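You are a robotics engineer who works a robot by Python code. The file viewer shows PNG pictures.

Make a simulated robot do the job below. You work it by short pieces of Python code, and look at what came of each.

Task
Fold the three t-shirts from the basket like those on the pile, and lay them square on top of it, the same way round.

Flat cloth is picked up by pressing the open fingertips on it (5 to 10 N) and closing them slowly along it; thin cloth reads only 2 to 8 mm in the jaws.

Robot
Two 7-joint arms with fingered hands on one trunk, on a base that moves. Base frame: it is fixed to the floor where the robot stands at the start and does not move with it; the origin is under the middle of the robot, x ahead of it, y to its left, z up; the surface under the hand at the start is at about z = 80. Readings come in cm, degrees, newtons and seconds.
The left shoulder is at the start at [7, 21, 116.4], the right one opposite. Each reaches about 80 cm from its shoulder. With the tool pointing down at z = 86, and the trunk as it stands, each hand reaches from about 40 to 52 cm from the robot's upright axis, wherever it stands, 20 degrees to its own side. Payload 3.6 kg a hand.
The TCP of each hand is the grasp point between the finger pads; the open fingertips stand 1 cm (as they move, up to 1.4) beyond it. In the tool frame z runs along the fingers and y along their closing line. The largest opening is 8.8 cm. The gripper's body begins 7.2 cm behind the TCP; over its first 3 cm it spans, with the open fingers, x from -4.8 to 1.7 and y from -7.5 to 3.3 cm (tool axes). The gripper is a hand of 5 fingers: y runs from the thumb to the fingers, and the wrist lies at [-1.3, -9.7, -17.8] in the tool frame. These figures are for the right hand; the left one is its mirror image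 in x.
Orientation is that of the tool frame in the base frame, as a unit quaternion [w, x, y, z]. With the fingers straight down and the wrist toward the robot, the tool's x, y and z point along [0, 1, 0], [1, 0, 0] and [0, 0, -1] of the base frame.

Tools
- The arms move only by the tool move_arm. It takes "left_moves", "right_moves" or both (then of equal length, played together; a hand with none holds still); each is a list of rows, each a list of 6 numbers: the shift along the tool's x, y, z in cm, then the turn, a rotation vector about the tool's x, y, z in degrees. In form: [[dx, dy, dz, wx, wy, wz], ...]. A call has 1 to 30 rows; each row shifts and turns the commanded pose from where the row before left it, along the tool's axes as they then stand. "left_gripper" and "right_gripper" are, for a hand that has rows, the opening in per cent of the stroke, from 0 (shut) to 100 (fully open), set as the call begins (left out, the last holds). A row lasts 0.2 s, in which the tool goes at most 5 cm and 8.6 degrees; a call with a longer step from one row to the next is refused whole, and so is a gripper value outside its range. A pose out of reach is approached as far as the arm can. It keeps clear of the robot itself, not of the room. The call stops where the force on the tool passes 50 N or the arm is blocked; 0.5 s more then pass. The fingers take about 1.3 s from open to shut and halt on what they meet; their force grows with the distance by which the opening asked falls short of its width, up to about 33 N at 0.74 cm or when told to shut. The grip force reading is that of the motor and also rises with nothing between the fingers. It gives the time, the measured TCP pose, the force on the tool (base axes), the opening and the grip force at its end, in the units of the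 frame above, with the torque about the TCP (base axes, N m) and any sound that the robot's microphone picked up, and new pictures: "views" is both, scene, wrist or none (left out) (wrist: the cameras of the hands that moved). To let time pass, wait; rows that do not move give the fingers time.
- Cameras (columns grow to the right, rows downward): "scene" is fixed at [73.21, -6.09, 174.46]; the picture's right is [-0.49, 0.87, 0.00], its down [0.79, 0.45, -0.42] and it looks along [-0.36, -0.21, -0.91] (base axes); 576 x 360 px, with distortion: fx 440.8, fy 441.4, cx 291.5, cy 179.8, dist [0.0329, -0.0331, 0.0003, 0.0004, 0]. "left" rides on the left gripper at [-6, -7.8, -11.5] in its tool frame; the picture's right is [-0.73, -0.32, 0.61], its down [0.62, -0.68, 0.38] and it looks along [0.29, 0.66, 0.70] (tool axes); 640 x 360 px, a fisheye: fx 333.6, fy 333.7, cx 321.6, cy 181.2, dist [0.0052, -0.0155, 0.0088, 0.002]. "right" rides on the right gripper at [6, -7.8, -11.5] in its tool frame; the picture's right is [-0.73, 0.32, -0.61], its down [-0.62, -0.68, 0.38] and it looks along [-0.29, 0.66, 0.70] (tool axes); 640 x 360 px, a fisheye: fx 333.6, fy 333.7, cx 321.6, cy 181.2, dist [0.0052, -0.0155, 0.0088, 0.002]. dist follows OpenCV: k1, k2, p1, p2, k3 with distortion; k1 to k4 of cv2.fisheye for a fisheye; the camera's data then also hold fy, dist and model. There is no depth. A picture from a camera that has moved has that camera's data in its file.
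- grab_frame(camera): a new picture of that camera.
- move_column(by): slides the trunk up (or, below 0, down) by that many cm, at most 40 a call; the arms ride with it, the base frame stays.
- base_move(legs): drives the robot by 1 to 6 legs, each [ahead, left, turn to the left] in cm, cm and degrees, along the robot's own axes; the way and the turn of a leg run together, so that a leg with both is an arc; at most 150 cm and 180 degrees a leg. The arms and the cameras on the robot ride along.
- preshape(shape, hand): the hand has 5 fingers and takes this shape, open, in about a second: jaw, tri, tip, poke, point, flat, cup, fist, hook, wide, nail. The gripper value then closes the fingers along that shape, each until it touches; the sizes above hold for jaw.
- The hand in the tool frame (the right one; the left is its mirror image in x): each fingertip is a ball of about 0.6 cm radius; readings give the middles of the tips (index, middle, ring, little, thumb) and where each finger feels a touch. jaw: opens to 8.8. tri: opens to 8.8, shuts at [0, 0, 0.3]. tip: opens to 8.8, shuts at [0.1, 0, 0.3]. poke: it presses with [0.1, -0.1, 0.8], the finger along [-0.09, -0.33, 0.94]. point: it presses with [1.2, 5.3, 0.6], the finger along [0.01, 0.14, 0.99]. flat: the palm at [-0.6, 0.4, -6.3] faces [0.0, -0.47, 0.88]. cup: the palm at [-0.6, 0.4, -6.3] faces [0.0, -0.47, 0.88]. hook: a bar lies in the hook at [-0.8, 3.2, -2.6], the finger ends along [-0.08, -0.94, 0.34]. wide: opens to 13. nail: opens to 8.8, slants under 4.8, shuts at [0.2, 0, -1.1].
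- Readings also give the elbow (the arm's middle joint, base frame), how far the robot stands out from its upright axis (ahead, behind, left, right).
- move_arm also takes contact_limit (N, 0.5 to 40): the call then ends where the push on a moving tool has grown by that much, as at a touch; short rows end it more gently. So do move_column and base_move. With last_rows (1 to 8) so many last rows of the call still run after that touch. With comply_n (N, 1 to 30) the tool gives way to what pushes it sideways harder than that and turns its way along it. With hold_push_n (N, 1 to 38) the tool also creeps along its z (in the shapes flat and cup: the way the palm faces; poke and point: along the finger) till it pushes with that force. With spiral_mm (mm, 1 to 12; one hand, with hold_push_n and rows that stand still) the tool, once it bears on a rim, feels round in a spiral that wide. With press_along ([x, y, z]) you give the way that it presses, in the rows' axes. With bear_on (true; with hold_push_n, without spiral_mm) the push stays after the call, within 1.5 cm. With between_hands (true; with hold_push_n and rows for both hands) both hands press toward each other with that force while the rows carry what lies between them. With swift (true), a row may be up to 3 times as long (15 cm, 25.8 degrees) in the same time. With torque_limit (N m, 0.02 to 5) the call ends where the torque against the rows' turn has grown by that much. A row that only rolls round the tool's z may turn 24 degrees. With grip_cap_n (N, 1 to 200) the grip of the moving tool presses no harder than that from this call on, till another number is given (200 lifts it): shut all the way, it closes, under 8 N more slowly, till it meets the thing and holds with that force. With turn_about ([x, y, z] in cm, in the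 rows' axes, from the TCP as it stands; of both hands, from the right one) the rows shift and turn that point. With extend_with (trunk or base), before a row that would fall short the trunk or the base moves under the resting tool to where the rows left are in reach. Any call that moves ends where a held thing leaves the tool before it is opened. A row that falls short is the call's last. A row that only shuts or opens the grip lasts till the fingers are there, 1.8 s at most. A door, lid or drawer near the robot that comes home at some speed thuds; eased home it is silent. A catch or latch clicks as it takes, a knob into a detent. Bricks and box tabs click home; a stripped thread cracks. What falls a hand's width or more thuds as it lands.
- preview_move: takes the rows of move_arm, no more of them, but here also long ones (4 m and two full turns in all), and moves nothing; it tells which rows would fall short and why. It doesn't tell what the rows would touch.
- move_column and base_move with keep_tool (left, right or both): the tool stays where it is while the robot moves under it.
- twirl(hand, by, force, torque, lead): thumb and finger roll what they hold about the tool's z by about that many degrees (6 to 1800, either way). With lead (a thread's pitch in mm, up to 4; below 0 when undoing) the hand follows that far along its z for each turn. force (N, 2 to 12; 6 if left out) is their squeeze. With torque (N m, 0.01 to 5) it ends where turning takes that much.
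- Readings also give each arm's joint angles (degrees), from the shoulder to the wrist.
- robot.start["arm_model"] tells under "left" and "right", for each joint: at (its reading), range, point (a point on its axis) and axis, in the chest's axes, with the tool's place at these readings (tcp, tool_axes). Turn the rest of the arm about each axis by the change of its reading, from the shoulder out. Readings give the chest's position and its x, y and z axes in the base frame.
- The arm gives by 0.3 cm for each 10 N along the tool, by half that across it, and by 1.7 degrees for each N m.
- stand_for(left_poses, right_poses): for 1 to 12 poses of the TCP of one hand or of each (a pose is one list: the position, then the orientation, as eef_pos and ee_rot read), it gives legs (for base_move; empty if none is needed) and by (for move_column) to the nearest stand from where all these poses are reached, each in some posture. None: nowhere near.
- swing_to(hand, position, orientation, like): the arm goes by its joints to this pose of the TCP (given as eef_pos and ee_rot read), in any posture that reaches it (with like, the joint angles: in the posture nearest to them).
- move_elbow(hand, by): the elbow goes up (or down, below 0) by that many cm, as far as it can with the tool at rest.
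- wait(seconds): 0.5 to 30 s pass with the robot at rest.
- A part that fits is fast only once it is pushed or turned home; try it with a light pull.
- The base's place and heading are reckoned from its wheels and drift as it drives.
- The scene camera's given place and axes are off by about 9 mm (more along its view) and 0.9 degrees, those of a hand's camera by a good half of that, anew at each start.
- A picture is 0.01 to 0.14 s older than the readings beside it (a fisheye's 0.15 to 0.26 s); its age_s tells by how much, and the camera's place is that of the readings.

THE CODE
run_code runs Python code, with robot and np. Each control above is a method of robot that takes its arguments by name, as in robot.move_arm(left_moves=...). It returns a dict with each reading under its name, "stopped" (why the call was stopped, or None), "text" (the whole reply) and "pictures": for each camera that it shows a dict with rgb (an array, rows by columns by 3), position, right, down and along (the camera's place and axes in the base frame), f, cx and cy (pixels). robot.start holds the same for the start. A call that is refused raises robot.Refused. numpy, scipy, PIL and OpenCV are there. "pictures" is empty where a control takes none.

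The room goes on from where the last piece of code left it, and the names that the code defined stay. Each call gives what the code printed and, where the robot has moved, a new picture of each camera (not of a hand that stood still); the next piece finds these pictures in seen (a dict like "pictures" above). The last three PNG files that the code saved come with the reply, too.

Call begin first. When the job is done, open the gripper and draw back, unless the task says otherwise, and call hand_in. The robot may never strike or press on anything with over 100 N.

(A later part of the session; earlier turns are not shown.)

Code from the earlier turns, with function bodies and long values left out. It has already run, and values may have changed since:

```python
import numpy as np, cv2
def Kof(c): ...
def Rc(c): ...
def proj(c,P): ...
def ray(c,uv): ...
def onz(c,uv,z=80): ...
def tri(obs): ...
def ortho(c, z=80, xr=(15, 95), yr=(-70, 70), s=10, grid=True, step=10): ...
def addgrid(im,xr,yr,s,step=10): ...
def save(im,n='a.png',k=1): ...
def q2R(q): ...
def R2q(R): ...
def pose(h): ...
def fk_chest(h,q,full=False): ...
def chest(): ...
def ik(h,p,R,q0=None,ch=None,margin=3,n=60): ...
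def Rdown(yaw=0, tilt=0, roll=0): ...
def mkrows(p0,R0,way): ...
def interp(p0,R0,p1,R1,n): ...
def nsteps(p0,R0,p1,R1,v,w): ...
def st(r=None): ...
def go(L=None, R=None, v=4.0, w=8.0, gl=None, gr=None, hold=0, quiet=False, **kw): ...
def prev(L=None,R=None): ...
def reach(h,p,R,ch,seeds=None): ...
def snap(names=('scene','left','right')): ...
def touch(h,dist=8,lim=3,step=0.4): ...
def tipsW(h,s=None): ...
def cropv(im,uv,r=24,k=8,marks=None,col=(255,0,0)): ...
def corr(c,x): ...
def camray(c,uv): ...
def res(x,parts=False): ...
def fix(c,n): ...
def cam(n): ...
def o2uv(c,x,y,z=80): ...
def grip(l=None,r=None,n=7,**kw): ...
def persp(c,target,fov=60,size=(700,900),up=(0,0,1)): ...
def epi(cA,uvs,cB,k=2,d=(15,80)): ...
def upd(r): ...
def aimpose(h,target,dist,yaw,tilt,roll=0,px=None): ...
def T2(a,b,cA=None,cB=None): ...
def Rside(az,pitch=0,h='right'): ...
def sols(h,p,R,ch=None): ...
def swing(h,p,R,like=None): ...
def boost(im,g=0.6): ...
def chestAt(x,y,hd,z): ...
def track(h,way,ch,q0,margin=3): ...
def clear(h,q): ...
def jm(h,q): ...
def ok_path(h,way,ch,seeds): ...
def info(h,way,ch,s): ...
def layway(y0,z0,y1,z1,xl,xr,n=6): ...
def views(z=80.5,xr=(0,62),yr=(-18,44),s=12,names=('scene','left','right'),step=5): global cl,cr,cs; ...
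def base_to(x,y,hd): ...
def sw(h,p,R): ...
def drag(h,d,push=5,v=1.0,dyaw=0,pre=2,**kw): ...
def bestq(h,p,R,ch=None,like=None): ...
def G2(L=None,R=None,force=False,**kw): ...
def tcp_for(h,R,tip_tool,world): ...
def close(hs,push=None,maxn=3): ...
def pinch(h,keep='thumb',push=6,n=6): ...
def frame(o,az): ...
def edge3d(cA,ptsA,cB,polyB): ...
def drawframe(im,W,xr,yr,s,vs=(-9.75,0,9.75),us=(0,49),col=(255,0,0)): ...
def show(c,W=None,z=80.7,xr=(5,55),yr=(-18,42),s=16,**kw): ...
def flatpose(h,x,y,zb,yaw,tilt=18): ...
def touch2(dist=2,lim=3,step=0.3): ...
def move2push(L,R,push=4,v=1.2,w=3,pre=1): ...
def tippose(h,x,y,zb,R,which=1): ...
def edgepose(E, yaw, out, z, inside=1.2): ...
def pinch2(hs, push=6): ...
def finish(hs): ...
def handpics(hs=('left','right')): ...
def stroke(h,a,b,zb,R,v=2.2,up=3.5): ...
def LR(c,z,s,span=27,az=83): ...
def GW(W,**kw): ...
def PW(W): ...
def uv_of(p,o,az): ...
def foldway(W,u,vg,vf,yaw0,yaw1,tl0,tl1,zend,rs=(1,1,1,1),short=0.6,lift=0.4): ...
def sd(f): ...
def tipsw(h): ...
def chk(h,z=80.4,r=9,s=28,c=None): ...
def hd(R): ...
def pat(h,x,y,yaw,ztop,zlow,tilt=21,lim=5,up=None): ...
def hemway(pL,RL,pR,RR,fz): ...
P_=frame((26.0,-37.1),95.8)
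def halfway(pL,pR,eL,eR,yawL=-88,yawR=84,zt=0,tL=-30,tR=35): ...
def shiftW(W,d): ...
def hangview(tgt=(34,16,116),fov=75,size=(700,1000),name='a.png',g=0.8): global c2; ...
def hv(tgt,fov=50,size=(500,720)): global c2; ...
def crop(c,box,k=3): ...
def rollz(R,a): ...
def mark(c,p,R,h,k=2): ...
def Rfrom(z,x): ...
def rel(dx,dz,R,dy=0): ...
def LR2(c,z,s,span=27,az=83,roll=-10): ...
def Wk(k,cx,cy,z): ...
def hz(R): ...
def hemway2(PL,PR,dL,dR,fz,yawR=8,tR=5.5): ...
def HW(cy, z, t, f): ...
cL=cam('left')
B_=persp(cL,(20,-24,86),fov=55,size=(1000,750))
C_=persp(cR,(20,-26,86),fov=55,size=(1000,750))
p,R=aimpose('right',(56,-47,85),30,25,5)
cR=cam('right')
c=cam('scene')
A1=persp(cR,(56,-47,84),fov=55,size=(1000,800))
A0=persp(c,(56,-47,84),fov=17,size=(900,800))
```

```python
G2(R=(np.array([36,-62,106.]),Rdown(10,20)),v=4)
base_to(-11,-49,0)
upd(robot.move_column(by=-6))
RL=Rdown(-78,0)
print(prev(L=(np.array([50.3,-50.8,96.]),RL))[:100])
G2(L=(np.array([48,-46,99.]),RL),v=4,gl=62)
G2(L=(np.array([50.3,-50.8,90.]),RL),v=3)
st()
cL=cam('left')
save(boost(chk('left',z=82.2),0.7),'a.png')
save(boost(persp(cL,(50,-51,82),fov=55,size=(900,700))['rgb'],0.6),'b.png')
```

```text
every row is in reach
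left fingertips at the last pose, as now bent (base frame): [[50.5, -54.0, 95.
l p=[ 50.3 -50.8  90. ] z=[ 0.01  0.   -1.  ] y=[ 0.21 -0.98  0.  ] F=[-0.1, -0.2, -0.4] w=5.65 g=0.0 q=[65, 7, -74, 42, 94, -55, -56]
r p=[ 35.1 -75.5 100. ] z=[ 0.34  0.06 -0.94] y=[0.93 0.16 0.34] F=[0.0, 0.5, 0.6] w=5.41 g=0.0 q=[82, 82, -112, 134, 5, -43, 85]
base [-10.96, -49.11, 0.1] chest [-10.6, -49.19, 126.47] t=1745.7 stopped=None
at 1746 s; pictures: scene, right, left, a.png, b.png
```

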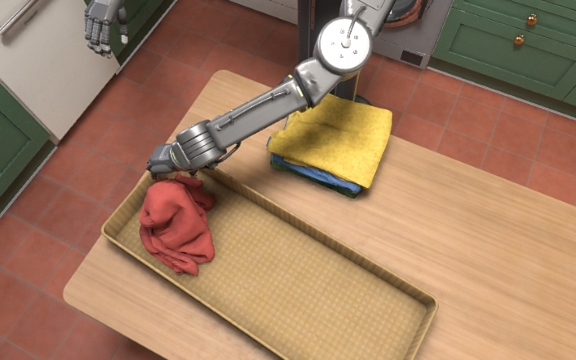

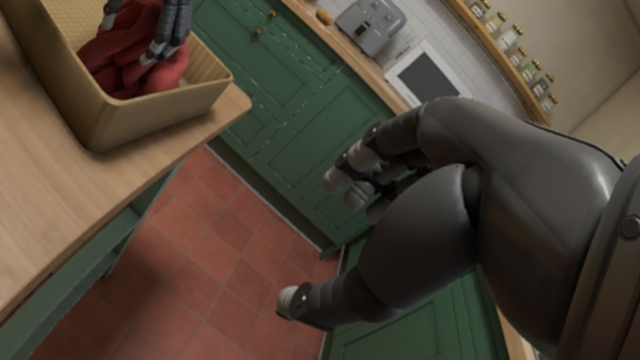

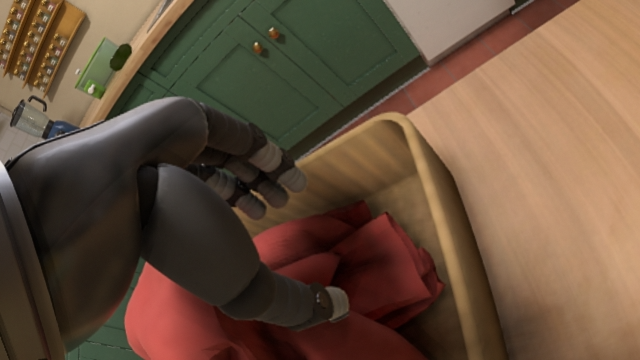

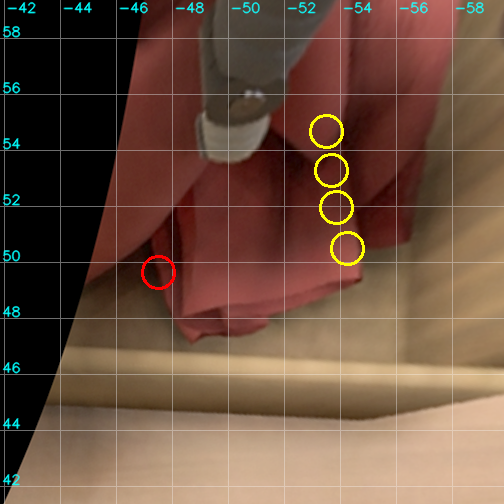

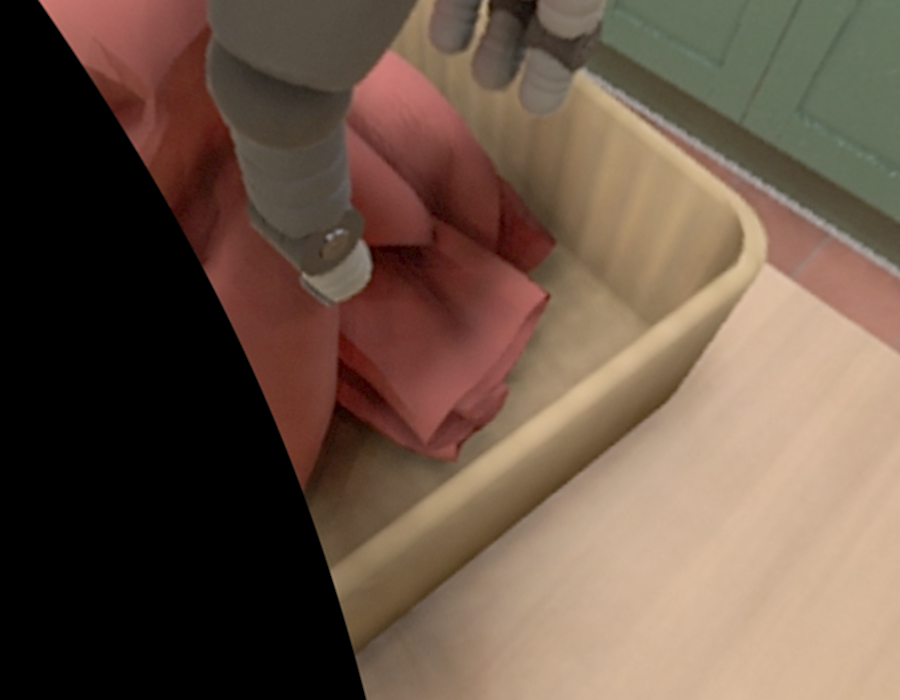

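```python
G2(L=(np.array([49.9,-50.6,84.5]),RL),v=1.5,contact_limit=4)
touch('left',dist=3.0,lim=2.5,step=0.3)
st()
pL,RL=pose('left')
G2(L=(pL+np.array([0,0,0.15]),RL),v=0.5)
grip(0,None,n=8)
st()
pL,RL=pose('left')
G2(L=(pL+np.array([1.5,0.5,8]),RL),v=1.2,contact_limit=8)
st()
cL=cam('left');c=cam('scene')
save(boost(persp(cL,pose('left')[0]+np.array([1,0,-3]),fov=65,size=(900,700))['rgb'],0.6),'a.png')
```

```text
l p=[ 49.8 -50.3  83. ] z=[-0.01 -0.01 -1.  ] y=[ 0.21 -0.98  0.01] F=[0.0, -0.4, 0.0] w=5.65 g=0.1 q=[63, -8, -73, 8, 106, -54, -82]
r p=[ 35.1 -75.4 100. ] z=[ 0.34  0.06 -0.94] y=[0.93 0.16 0.34] F=[-0.3, 0.1, 0.2] w=5.41 g=0.0 q=[82, 82, -112, 134, 4, -43, 85]
base [-10.96, -49.11, 0.1] chest [-10.67, -49.08, 126.5] t=1750.8 stopped=None
l p=[ 49.8 -50.4  83.1] z=[-0.01 -0.01 -1.  ] y=[ 0.21 -0.98  0.01] F=[0.8, 1.1, 0.0] w=0.00 g=12.3 q=[62, -5, -75, 16, 105, -53, -77]
r p=[ 35.1 -75.4 100. ] z=[ 0.34  0.06 -0.94] y=[0.93 0.16 0.34] F=[0.4, -0.1, 0.3] w=5.41 g=0.1 q=[82, 82, -112, 134, 4, -43, 85]
base [-10.96, -49.11, 0.1] chest [-10.67, -49.08, 126.47] t=1754.4 stopped=None
l p=[ 51.3 -50.   91.2] z=[-0.01 -0.   -1.  ] y=[ 0.21 -0.98  0.  ] F=[-0.7, 0.0, -0.3] w=0.00 g=12.3 q=[68, 6, -76, 39, 99, -56, -59]
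r p=[ 35.1 -75.4 100. ] z=[ 0.34  0.06 -0.94] y=[0.93 0.16 0.34] F=[0.7, -1.3, 0.1] w=5.41 g=0.1 q=[82, 82, -112, 134, 4, -43, 85]
base [-10.96, -49.11, 0.1] chest [-10.66, -49.06, 126.47] t=1759.1 stopped=None
at 1760 s; pictures: scene, left, a.png
```

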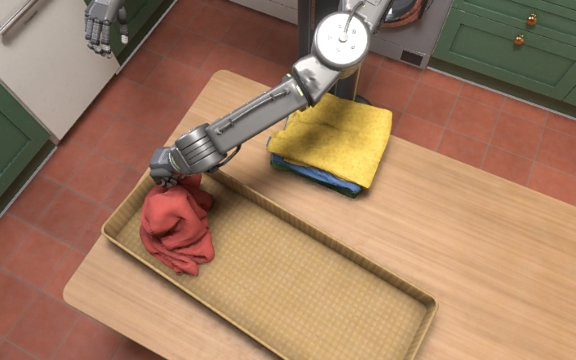

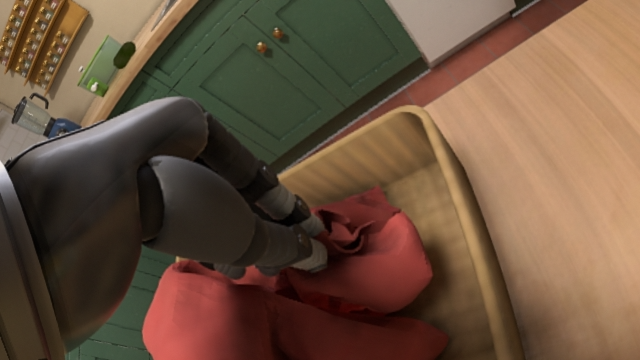

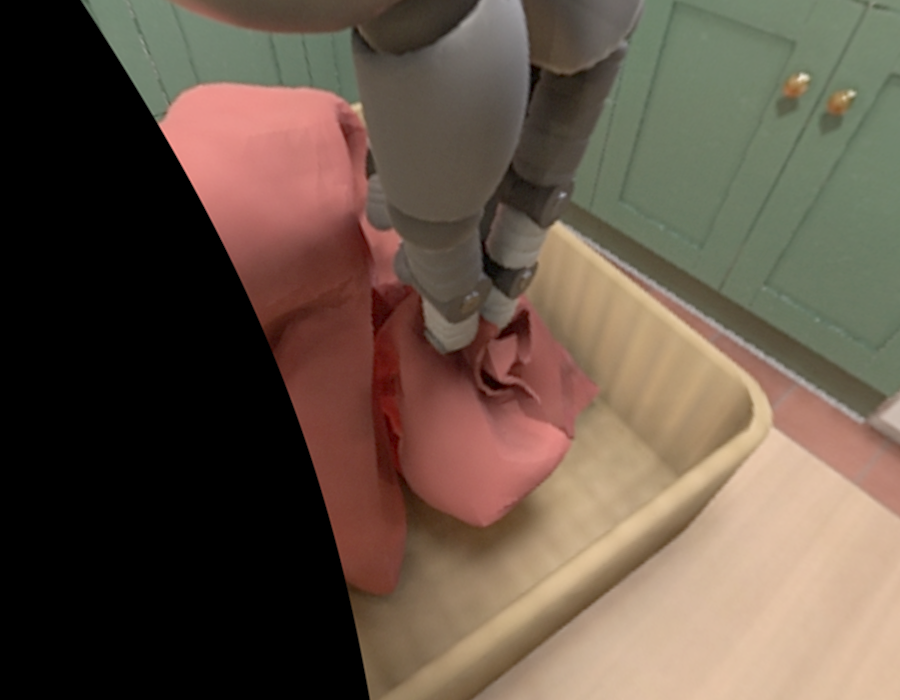

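```python
G2(L=(np.array([54,-47,104.]),RL),v=1.8)
G2(L=(np.array([55,-42,118.]),Rdown(-70,15)),v=2.0)
st()
cL=cam('left');c=cam('scene')
save(boost(persp(cL,pose('left')[0]+np.array([1,0,-5]),fov=65,size=(900,700))['rgb'],0.6),'a.png')
```

```text
l p=[ 54.9 -42.1 118.2] z=[ 0.09 -0.24 -0.97] y=[ 0.33 -0.91  0.26] F=[-0.2, -0.1, -0.2] w=0.00 g=12.3 q=[86, 24, -65, 56, 108, -67, -44]
r p=[ 35.1 -75.4 100. ] z=[ 0.34  0.06 -0.94] y=[0.93 0.16 0.34] F=[-0.5, 0.5, 0.1] w=5.41 g=0.0 q=[83, 82, -113, 134, 5, -43, 85]
base [-10.96, -49.11, 0.1] chest [-10.59, -49.04, 126.24] t=1764.1 stopped=None
at 1764 s; pictures: scene, left, a.png
```

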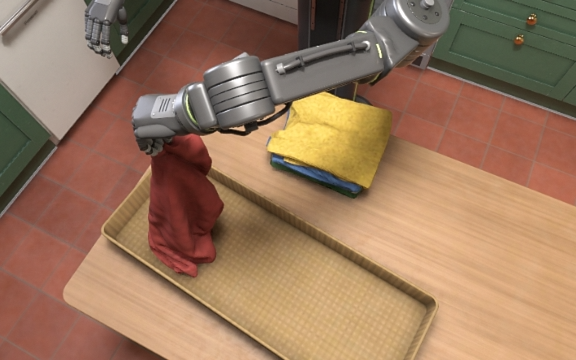

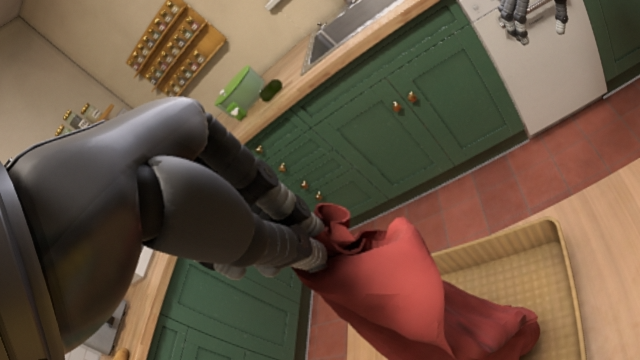

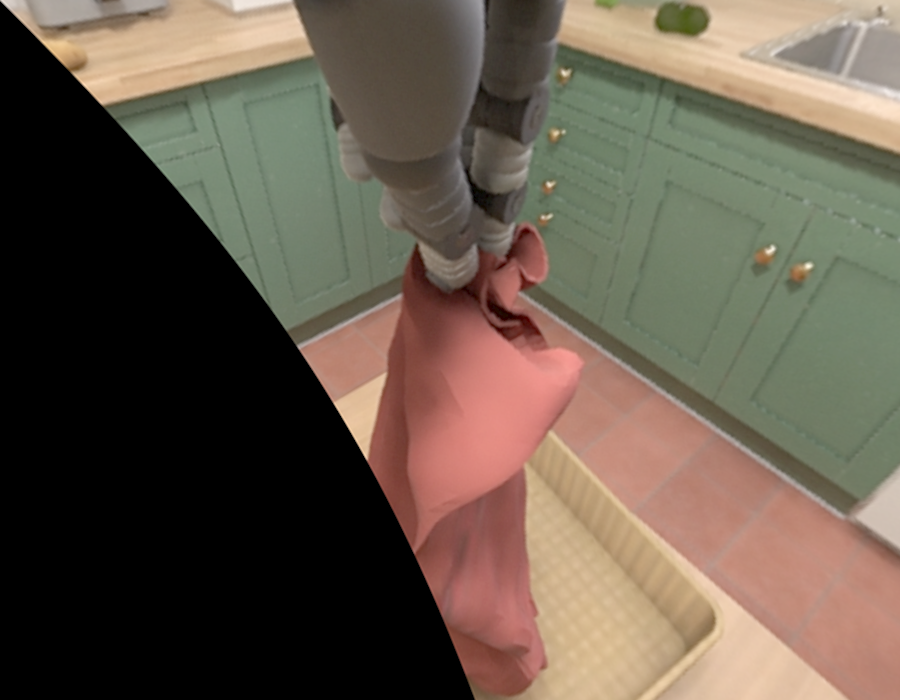

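```python
G2(L=(np.array([55,-35,138.]),Rdown(-55,35)),v=2.5)
upd(robot.move_column(by=12)); st()
G2(R=(np.array([27,-66,118.]),Rdown(45,45)),v=4)
cR=cam('right');c=cam('scene')
A_=persp(cR,(55,-35,120),fov=80,size=(800,1100)); save(boost(A_['rgb'],0.65),'a.png')
```

```text
l p=[ 54.9 -34.8 150. ] z=[ 0.33 -0.47 -0.82] y=[ 0.47 -0.67  0.58] F=[-0.7, 0.7, -1.3] w=0.00 g=11.9 q=[96, 36, -57, 64, 111, -60, -29]
r p=[ 35.2 -75.3 111.8] z=[ 0.34  0.06 -0.94] y=[0.93 0.16 0.34] F=[0.1, -0.5, 0.3] w=5.41 g=0.0 q=[81, 82, -112, 134, 4, -43, 85]
base [-10.96, -49.11, 0.1] chest [-10.6, -49.05, 138.6] t=1771.2 stopped=None
at 1774 s; pictures: scene, right, left, a.png
```

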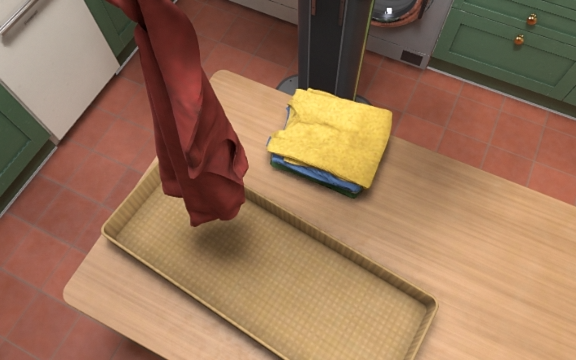

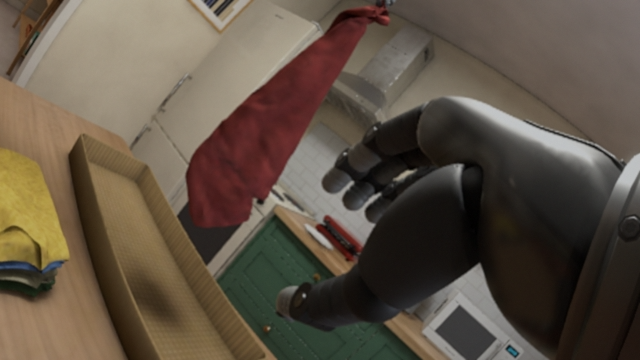

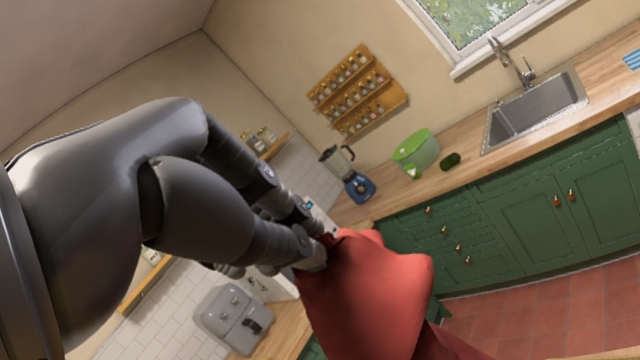

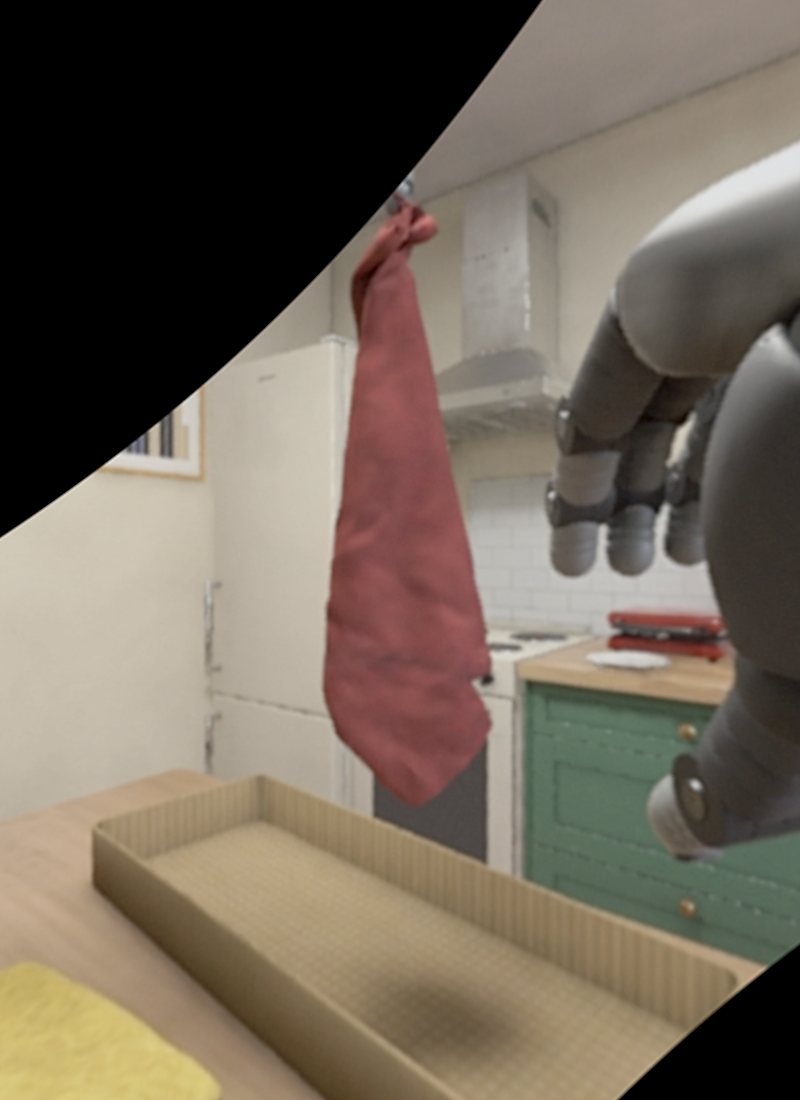

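```python
upd(robot.base_move(legs=[[-4,30,0],[-4,24,0]])); st()
robot.wait(seconds=1.5)
pL,RL=pose('left')
cR=cam('right');c=cam('scene')
A_=persp(cR,(pL[0],pL[1],115),fov=70,size=(800,1100)); save(boost(A_['rgb'],0.6),'a.png')
```

```text
l p=[ 46.3  19.2 150.1] z=[ 0.33 -0.47 -0.82] y=[ 0.47 -0.67  0.57] F=[-1.0, 0.1, -1.6] w=0.00 g=11.7 q=[96, 36, -57, 64, 111, -60, -29]
r p=[ 18.7 -11.9 118.2] z=[ 0.5   0.5  -0.71] y=[0.5 0.5 0.7] F=[0.0, 0.2, -0.1] w=5.41 g=0.0 q=[74, 92, -113, 141, -86, -19, 147]
base [-19.12, 5.09, -0.0] chest [-18.99, 4.95, 138.48] t=1780.0 stopped=None
at 1782 s; pictures: scene, right, left, a.png
```

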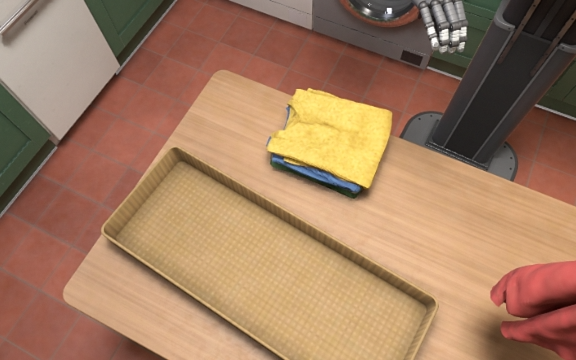

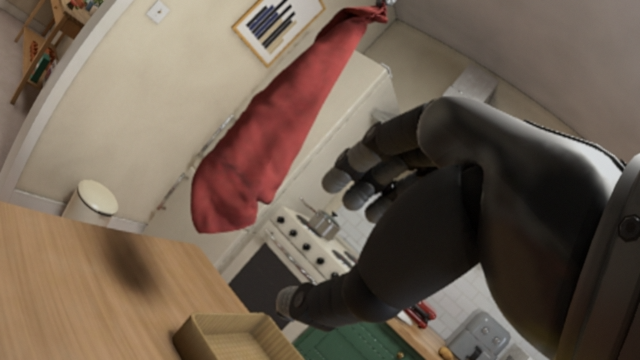

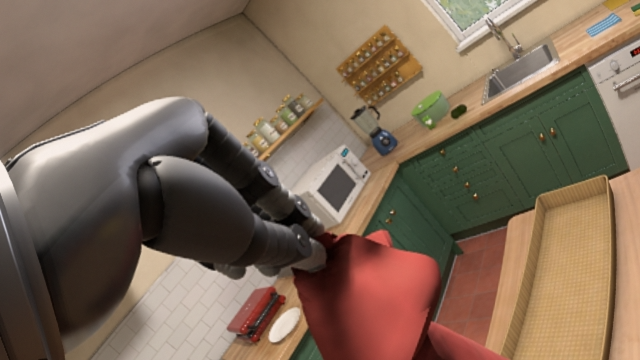

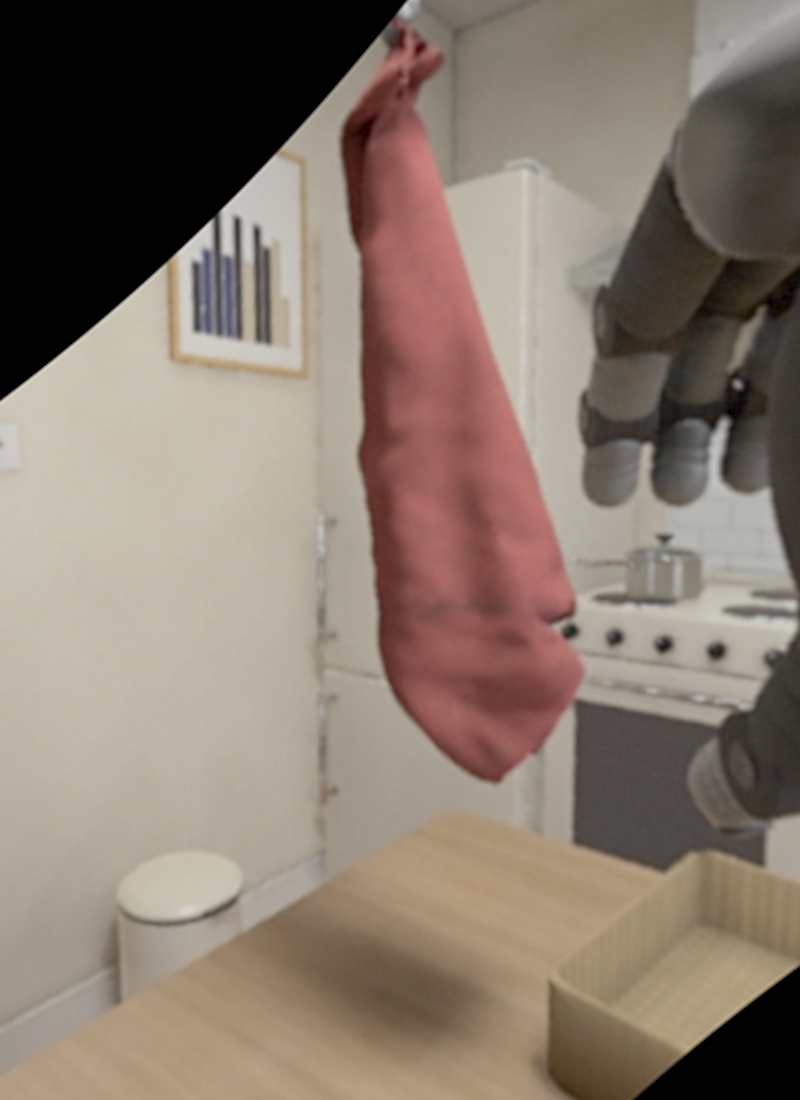

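```python
A0=A_
for yaw,tl in [(35,50),(20,50),(50,50)]:
    p,R=aimpose('right',(44,21,119),27,yaw,tl); print(yaw,np.round(p,1),prev(R=(p,R))[:120].split('\n')[0])
```

```text
35 [ 36.7   9.2 123.5] every row is in reach
20 [ 33.8  11.5 123.5] every row is in reach
50 [ 40.    7.7 123.5] every row is in reach
at 1786 s; pictures: scene
```

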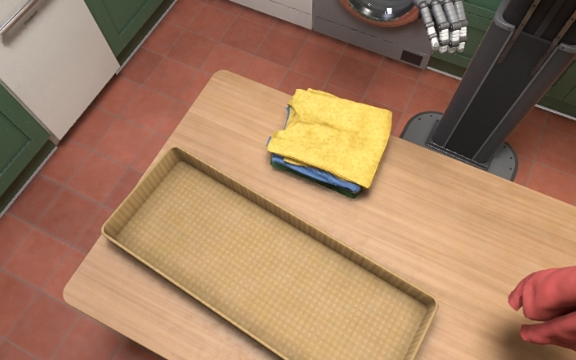

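```python
p,R=aimpose('right',(44,21,118),31,10,50)
G2(R=(p,R),v=3)
robot.wait(seconds=2.0)
cR=cam('right');c=cam('scene')
A1=persp(cR,(45,20,118),fov=70,size=(800,1200)); save(boost(A1['rgb'],0.6),'a.png')
st()
```

```text
Traceback (most recent call last):
  File "code338", line 2, in <module>
    G2(R=(p,R),v=3)
    ~~^^^^^^^^^^^^^
  File "code50", line 25, in G2
    if not tx.startswith('every') and not force: raise RuntimeError('\n'.join(l for l in tx.split('\n') if 'fingertips' not in l))
                                                 ^^^^^^^^^^^^^^^^^^^^^^^^^^^^^^^^^^^^^^^^^^^^^^^^^^^^^^^^^^^^^^^^^^^^^^^^^^^^^^^^^
RuntimeError: right hand would fall short: row 1 (row 1: joint 4 at its end (1 is at the shoulder); short by 23.6 cm and 32.0 degrees; another posture of the arm reaches the last pose; with extend_with the robot looks for a place from which the rows are in reach)
at 1787 s; pictures: scene
```

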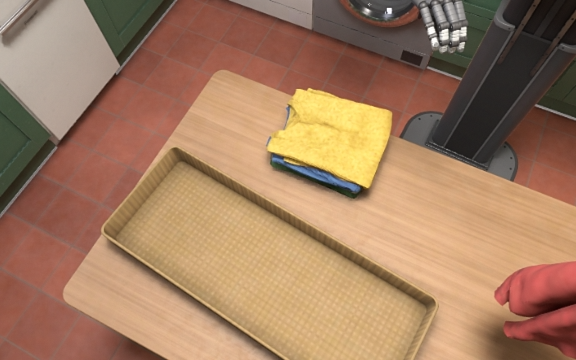

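```python
pL,RL=pose('left')
G2(L=(pL+np.array([0,2,-18.5]),RL),v=2.5)
robot.wait(seconds=1.0)
G2(L=(pL+np.array([0,2,-13]),RL),v=1.0)
p,R=aimpose('right',(44,22,106),32,25,42)
print(p,prev(R=(p,R))[:100])
G2(R=(p,R),v=3)
cR=cam('right');c=cam('scene')
A1=persp(cR,(45,22,108),fov=70,size=(800,1200)); save(boost(A1['rgb'],0.6),'a.png')
st()
```

```text
[ 31.11847623   9.99867391 114.00692887] every row is in reach
right fingertips at the last pose, as now bent (base frame): [[33.2, 11.6, 115
l p=[ 46.3  21.2 137.2] z=[ 0.33 -0.47 -0.82] y=[ 0.47 -0.67  0.58] F=[-0.2, 0.4, 0.2] w=0.00 g=12.4 q=[79, 45, -57, 77, 112, -49, -35]
r p=[ 31.2  10.3 114.1] z=[ 0.61  0.28 -0.74] y=[0.67 0.31 0.67] F=[-0.8, 0.0, -0.2] w=5.41 g=0.1 q=[71, 27, -106, 118, -20, -70, 100]
base [-19.12, 5.09, -0.0] chest [-18.96, 5.32, 138.5] t=1795.3 stopped=None
at 1795 s; pictures: scene, right, left, a.png
```

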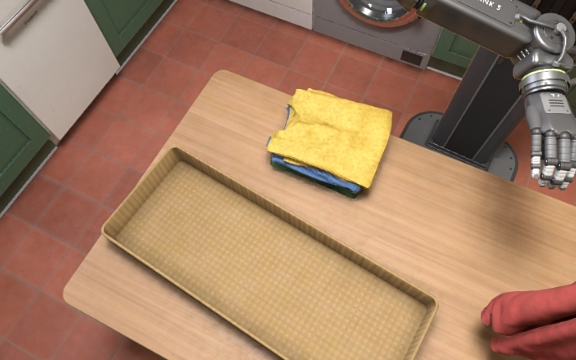

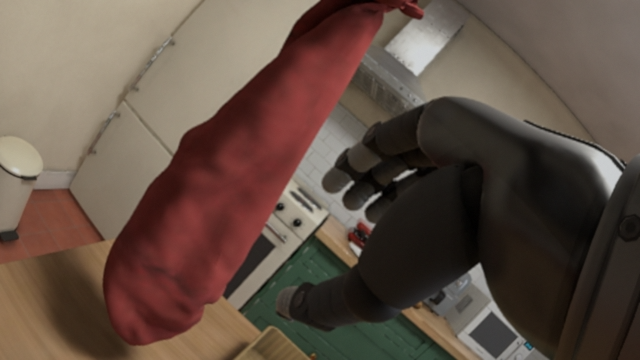

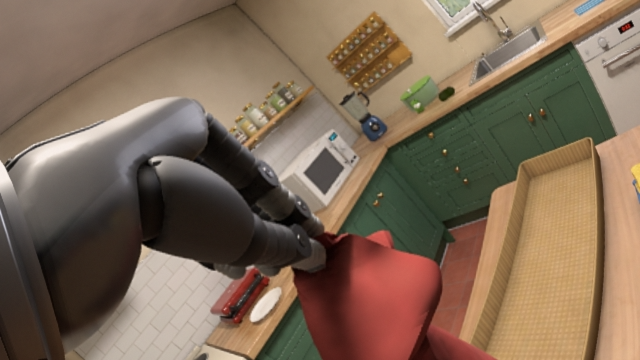

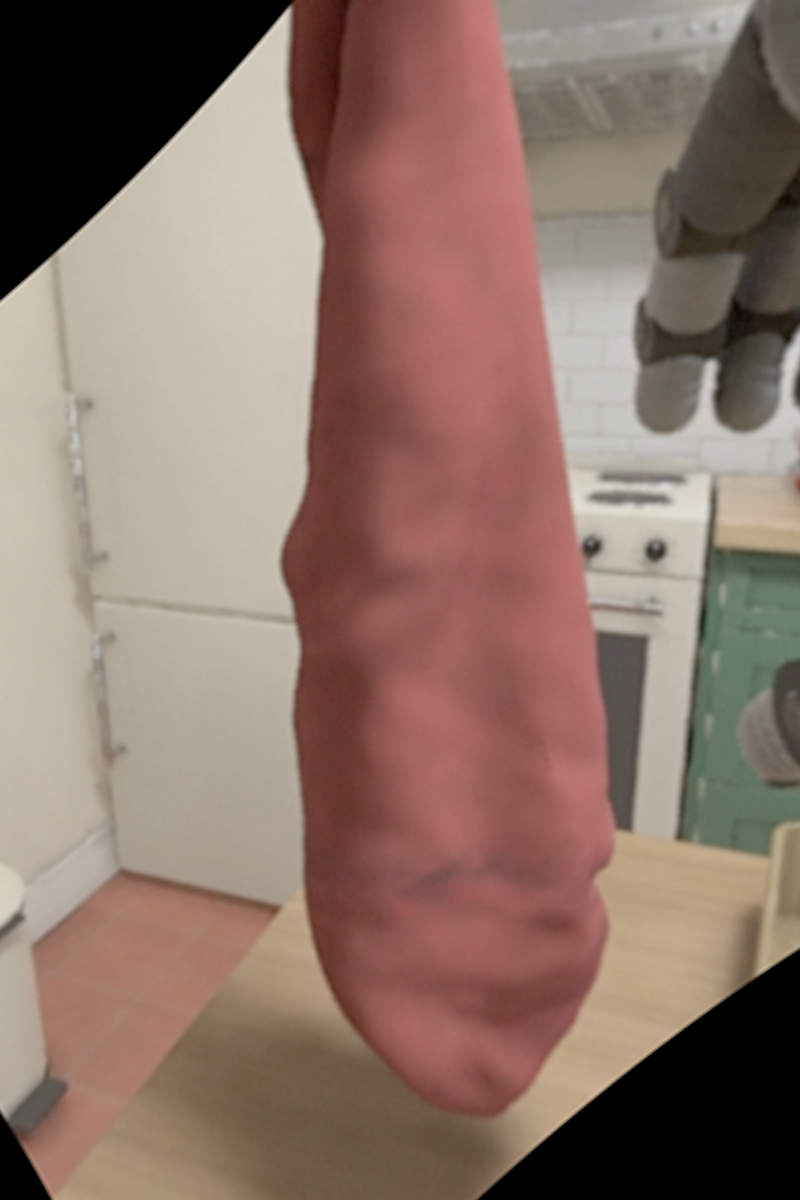

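```python
G2(R=(np.array([22,-14,108.]),Rdown(35,25)),v=4)
pL,RL=pose('left')
base_to(-34,-3,0)
robot.wait(seconds=1.0)
pL,RL=pose('left'); print(pL)
G2(L=(pL+np.array([-3,0,-4.0]),RL),v=1.5)
pL,RL=pose('left')
W=[pL+np.array([3,2,-4]),pL+np.array([11,7,-13]),pL+np.array([19,12,-23])]
for w in W: print(w,prev(L=(w,Rdown(-55,25)))[:100].split('\n')[0])
cR=cam('right');c=cam('scene')
```

```text
[ 31.24  12.79 137.37]
[ 31.56  15.02 129.29] every row is in reach
[ 39.56  20.02 120.29] left hand would fall short: row 1 (row 1: the arm is stretched; short by 0.7 cm and 0.0 degrees; no 
[ 47.56  25.02 110.29] left hand would fall short: row 1 (row 1: the arm is stretched; short by 14.1 cm and 4.0 degrees; no
at 1803 s; pictures: scene, right, left
```

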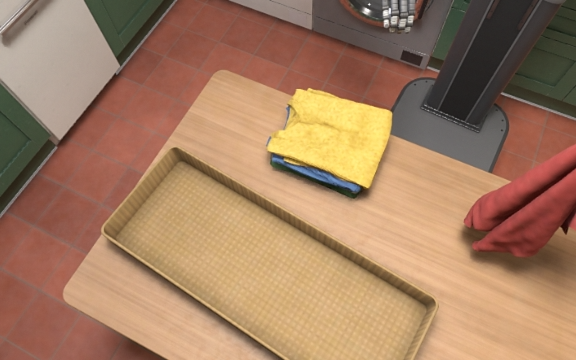

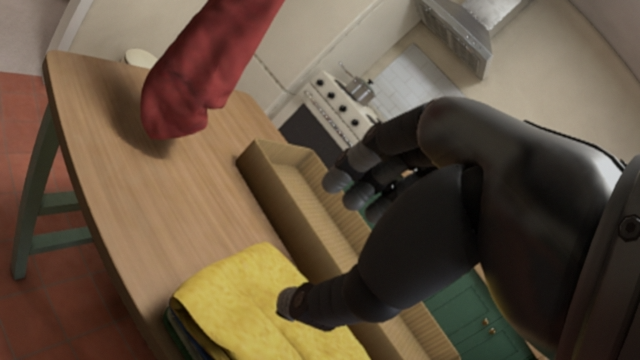

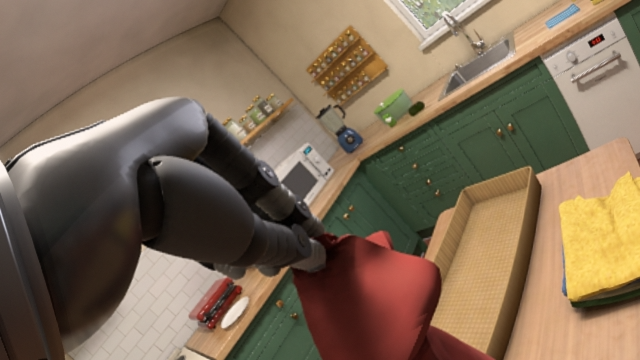

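```python
import inspect
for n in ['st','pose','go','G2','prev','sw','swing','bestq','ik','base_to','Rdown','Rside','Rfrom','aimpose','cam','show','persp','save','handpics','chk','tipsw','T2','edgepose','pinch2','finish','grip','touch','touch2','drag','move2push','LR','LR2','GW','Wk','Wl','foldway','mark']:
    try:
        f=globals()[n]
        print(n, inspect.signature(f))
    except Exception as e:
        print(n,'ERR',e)
st()
c=cam('scene'); save(c['rgb'],'s',2)
```

```text
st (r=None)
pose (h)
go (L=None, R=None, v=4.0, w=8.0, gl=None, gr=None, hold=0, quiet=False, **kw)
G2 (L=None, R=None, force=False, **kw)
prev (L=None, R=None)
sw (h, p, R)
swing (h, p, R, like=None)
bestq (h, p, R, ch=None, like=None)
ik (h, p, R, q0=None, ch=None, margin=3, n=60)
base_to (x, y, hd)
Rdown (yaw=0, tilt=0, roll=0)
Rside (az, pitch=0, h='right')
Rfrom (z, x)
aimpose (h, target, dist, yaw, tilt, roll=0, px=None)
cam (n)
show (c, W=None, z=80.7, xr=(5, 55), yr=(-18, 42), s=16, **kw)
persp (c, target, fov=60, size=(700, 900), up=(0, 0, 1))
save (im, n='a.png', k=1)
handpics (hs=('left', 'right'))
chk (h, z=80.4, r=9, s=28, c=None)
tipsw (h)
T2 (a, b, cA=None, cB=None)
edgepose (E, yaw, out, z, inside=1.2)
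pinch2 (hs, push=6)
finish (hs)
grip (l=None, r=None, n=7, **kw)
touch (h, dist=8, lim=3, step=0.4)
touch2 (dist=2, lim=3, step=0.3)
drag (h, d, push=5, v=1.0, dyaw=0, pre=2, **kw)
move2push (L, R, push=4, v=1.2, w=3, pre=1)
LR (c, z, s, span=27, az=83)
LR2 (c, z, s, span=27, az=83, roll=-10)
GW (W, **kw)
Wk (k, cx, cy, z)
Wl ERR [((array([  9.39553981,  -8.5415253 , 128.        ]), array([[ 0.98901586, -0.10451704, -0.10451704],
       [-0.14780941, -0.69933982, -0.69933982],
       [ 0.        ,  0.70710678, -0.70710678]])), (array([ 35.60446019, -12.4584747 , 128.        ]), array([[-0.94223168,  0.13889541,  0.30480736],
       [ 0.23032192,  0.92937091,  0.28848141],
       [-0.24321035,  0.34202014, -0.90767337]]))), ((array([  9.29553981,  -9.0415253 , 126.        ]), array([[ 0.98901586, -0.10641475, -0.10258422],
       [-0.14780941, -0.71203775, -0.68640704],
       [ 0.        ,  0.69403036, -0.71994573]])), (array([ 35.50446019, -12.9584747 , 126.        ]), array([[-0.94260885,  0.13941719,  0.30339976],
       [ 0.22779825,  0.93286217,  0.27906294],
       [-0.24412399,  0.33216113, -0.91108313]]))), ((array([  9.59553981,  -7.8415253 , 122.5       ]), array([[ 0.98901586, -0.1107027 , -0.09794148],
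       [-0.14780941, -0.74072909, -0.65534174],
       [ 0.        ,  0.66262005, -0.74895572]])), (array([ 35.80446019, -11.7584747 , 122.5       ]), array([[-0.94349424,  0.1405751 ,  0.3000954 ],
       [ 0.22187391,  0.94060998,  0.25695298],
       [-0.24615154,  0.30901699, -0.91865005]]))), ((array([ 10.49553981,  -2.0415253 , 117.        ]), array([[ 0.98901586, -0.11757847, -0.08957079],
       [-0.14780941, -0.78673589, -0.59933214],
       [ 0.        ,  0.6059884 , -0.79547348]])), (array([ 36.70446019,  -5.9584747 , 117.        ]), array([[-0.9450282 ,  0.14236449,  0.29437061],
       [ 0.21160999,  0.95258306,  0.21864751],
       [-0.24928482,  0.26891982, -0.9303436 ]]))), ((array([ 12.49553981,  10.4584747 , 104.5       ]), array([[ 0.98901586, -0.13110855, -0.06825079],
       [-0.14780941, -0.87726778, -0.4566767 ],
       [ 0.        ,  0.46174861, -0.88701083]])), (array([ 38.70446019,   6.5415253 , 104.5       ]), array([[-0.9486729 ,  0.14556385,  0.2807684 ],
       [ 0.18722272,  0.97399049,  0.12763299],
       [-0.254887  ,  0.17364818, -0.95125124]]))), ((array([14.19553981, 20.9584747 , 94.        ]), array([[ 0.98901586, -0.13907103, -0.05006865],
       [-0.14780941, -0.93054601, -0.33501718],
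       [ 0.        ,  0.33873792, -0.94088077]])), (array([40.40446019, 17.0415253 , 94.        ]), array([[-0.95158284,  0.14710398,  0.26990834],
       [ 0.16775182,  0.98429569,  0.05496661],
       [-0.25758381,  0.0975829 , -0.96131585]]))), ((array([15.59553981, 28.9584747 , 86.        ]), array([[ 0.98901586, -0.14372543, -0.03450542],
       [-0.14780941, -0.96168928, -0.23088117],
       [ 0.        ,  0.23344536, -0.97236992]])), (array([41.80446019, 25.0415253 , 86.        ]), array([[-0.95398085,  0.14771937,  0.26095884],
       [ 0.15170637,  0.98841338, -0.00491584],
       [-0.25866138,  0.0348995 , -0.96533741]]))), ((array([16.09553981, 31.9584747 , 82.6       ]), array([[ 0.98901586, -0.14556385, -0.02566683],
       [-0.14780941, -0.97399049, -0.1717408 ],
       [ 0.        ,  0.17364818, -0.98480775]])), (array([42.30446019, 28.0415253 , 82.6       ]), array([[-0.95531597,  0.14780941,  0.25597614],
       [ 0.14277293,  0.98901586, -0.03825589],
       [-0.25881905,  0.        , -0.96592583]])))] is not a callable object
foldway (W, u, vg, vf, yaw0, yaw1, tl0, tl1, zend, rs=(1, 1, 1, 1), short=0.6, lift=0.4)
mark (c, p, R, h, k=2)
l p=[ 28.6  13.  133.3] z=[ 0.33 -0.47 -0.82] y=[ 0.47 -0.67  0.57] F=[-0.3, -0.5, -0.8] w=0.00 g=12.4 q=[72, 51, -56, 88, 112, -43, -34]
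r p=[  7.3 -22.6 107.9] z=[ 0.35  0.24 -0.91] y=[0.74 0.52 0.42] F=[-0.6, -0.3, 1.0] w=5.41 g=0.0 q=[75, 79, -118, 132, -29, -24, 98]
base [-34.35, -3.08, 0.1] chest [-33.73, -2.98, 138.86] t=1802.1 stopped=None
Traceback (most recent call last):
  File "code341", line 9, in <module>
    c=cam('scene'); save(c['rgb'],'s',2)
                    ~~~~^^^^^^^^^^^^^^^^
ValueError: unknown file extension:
at 1803 s; pictures: none, as the robot has not moved
```

```python
c=cam('scene'); save(c['rgb'],'s.png',2)
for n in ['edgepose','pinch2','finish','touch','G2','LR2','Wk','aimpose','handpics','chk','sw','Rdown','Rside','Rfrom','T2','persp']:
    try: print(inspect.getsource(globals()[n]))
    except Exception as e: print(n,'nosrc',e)
handpics()
```

```text
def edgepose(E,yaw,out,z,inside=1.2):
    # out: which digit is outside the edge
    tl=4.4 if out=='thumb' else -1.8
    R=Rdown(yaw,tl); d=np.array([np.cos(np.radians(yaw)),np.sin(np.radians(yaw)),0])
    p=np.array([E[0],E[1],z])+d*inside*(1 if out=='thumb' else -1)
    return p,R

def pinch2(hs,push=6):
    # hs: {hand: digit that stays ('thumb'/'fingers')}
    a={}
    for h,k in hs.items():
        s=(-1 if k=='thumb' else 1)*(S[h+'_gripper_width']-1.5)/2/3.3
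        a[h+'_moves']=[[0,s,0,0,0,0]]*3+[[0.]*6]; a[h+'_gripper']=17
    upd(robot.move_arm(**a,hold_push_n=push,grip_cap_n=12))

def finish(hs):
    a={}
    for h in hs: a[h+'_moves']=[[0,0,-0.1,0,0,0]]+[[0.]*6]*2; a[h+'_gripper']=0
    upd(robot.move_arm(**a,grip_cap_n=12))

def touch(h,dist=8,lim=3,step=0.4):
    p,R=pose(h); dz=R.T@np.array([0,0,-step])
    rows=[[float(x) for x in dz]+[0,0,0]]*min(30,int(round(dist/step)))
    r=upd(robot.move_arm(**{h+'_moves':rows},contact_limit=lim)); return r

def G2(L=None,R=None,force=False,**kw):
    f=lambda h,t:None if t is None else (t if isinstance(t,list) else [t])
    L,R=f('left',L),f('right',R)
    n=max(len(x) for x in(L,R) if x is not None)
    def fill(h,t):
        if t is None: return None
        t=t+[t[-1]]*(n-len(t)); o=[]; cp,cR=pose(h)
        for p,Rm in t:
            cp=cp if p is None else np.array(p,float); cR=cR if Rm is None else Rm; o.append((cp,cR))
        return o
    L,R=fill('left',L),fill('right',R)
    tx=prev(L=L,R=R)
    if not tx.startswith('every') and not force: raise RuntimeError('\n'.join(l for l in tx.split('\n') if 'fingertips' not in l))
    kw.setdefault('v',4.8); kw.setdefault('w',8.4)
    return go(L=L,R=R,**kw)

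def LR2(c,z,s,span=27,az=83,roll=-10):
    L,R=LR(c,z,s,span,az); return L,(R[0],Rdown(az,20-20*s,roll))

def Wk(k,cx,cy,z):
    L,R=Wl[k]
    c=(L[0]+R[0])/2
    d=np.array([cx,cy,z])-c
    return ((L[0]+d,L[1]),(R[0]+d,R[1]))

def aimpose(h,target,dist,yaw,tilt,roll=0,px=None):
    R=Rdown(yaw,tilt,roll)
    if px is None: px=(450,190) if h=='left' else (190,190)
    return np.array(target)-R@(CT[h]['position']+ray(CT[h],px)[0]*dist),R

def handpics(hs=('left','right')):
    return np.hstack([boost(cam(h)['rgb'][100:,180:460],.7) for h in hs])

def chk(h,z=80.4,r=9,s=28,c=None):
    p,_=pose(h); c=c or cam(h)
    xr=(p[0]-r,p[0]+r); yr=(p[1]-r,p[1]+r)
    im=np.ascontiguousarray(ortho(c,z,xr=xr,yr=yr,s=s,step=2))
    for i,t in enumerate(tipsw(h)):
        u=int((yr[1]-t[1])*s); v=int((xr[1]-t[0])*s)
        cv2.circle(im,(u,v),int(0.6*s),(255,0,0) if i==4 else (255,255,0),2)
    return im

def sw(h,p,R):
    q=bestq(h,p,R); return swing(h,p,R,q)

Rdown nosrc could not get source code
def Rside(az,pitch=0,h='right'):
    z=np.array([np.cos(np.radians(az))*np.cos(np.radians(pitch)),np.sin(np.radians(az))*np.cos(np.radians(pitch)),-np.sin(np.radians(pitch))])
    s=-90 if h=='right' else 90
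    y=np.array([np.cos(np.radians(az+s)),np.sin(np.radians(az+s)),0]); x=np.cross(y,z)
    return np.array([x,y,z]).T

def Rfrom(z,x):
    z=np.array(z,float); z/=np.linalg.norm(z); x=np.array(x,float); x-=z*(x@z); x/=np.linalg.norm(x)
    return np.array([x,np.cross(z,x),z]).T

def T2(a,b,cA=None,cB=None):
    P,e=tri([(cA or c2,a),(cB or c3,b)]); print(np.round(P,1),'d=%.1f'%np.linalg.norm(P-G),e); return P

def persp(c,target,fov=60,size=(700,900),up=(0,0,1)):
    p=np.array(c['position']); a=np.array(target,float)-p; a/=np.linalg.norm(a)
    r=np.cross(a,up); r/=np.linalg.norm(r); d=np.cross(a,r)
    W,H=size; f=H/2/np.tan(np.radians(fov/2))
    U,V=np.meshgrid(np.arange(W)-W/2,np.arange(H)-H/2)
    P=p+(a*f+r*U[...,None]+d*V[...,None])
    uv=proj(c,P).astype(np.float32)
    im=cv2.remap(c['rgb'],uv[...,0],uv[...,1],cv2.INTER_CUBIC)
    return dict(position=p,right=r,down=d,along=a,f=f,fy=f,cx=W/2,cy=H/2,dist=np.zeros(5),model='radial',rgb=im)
at 1803 s; pictures: s.png
```

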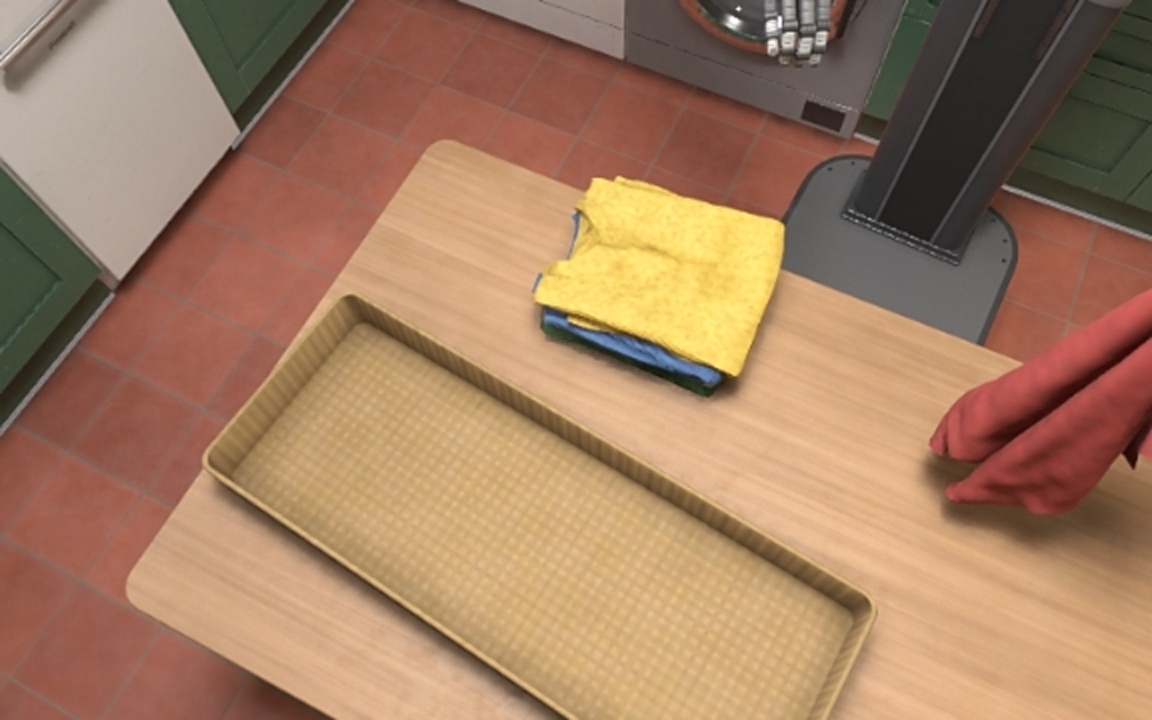

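```python
cr=cam('right'); cl=cam('left')
pv=persp(cr,(28,9,105),fov=80,size=(800,1000))
save(boost(pv['rgb'],.7),'a.png')
save(np.vstack([boost(cl['rgb'],.7),boost(cr['rgb'],.7)]),'b.png',1.5)
```

```text
at 1803 s; pictures: a.png, b.png
```

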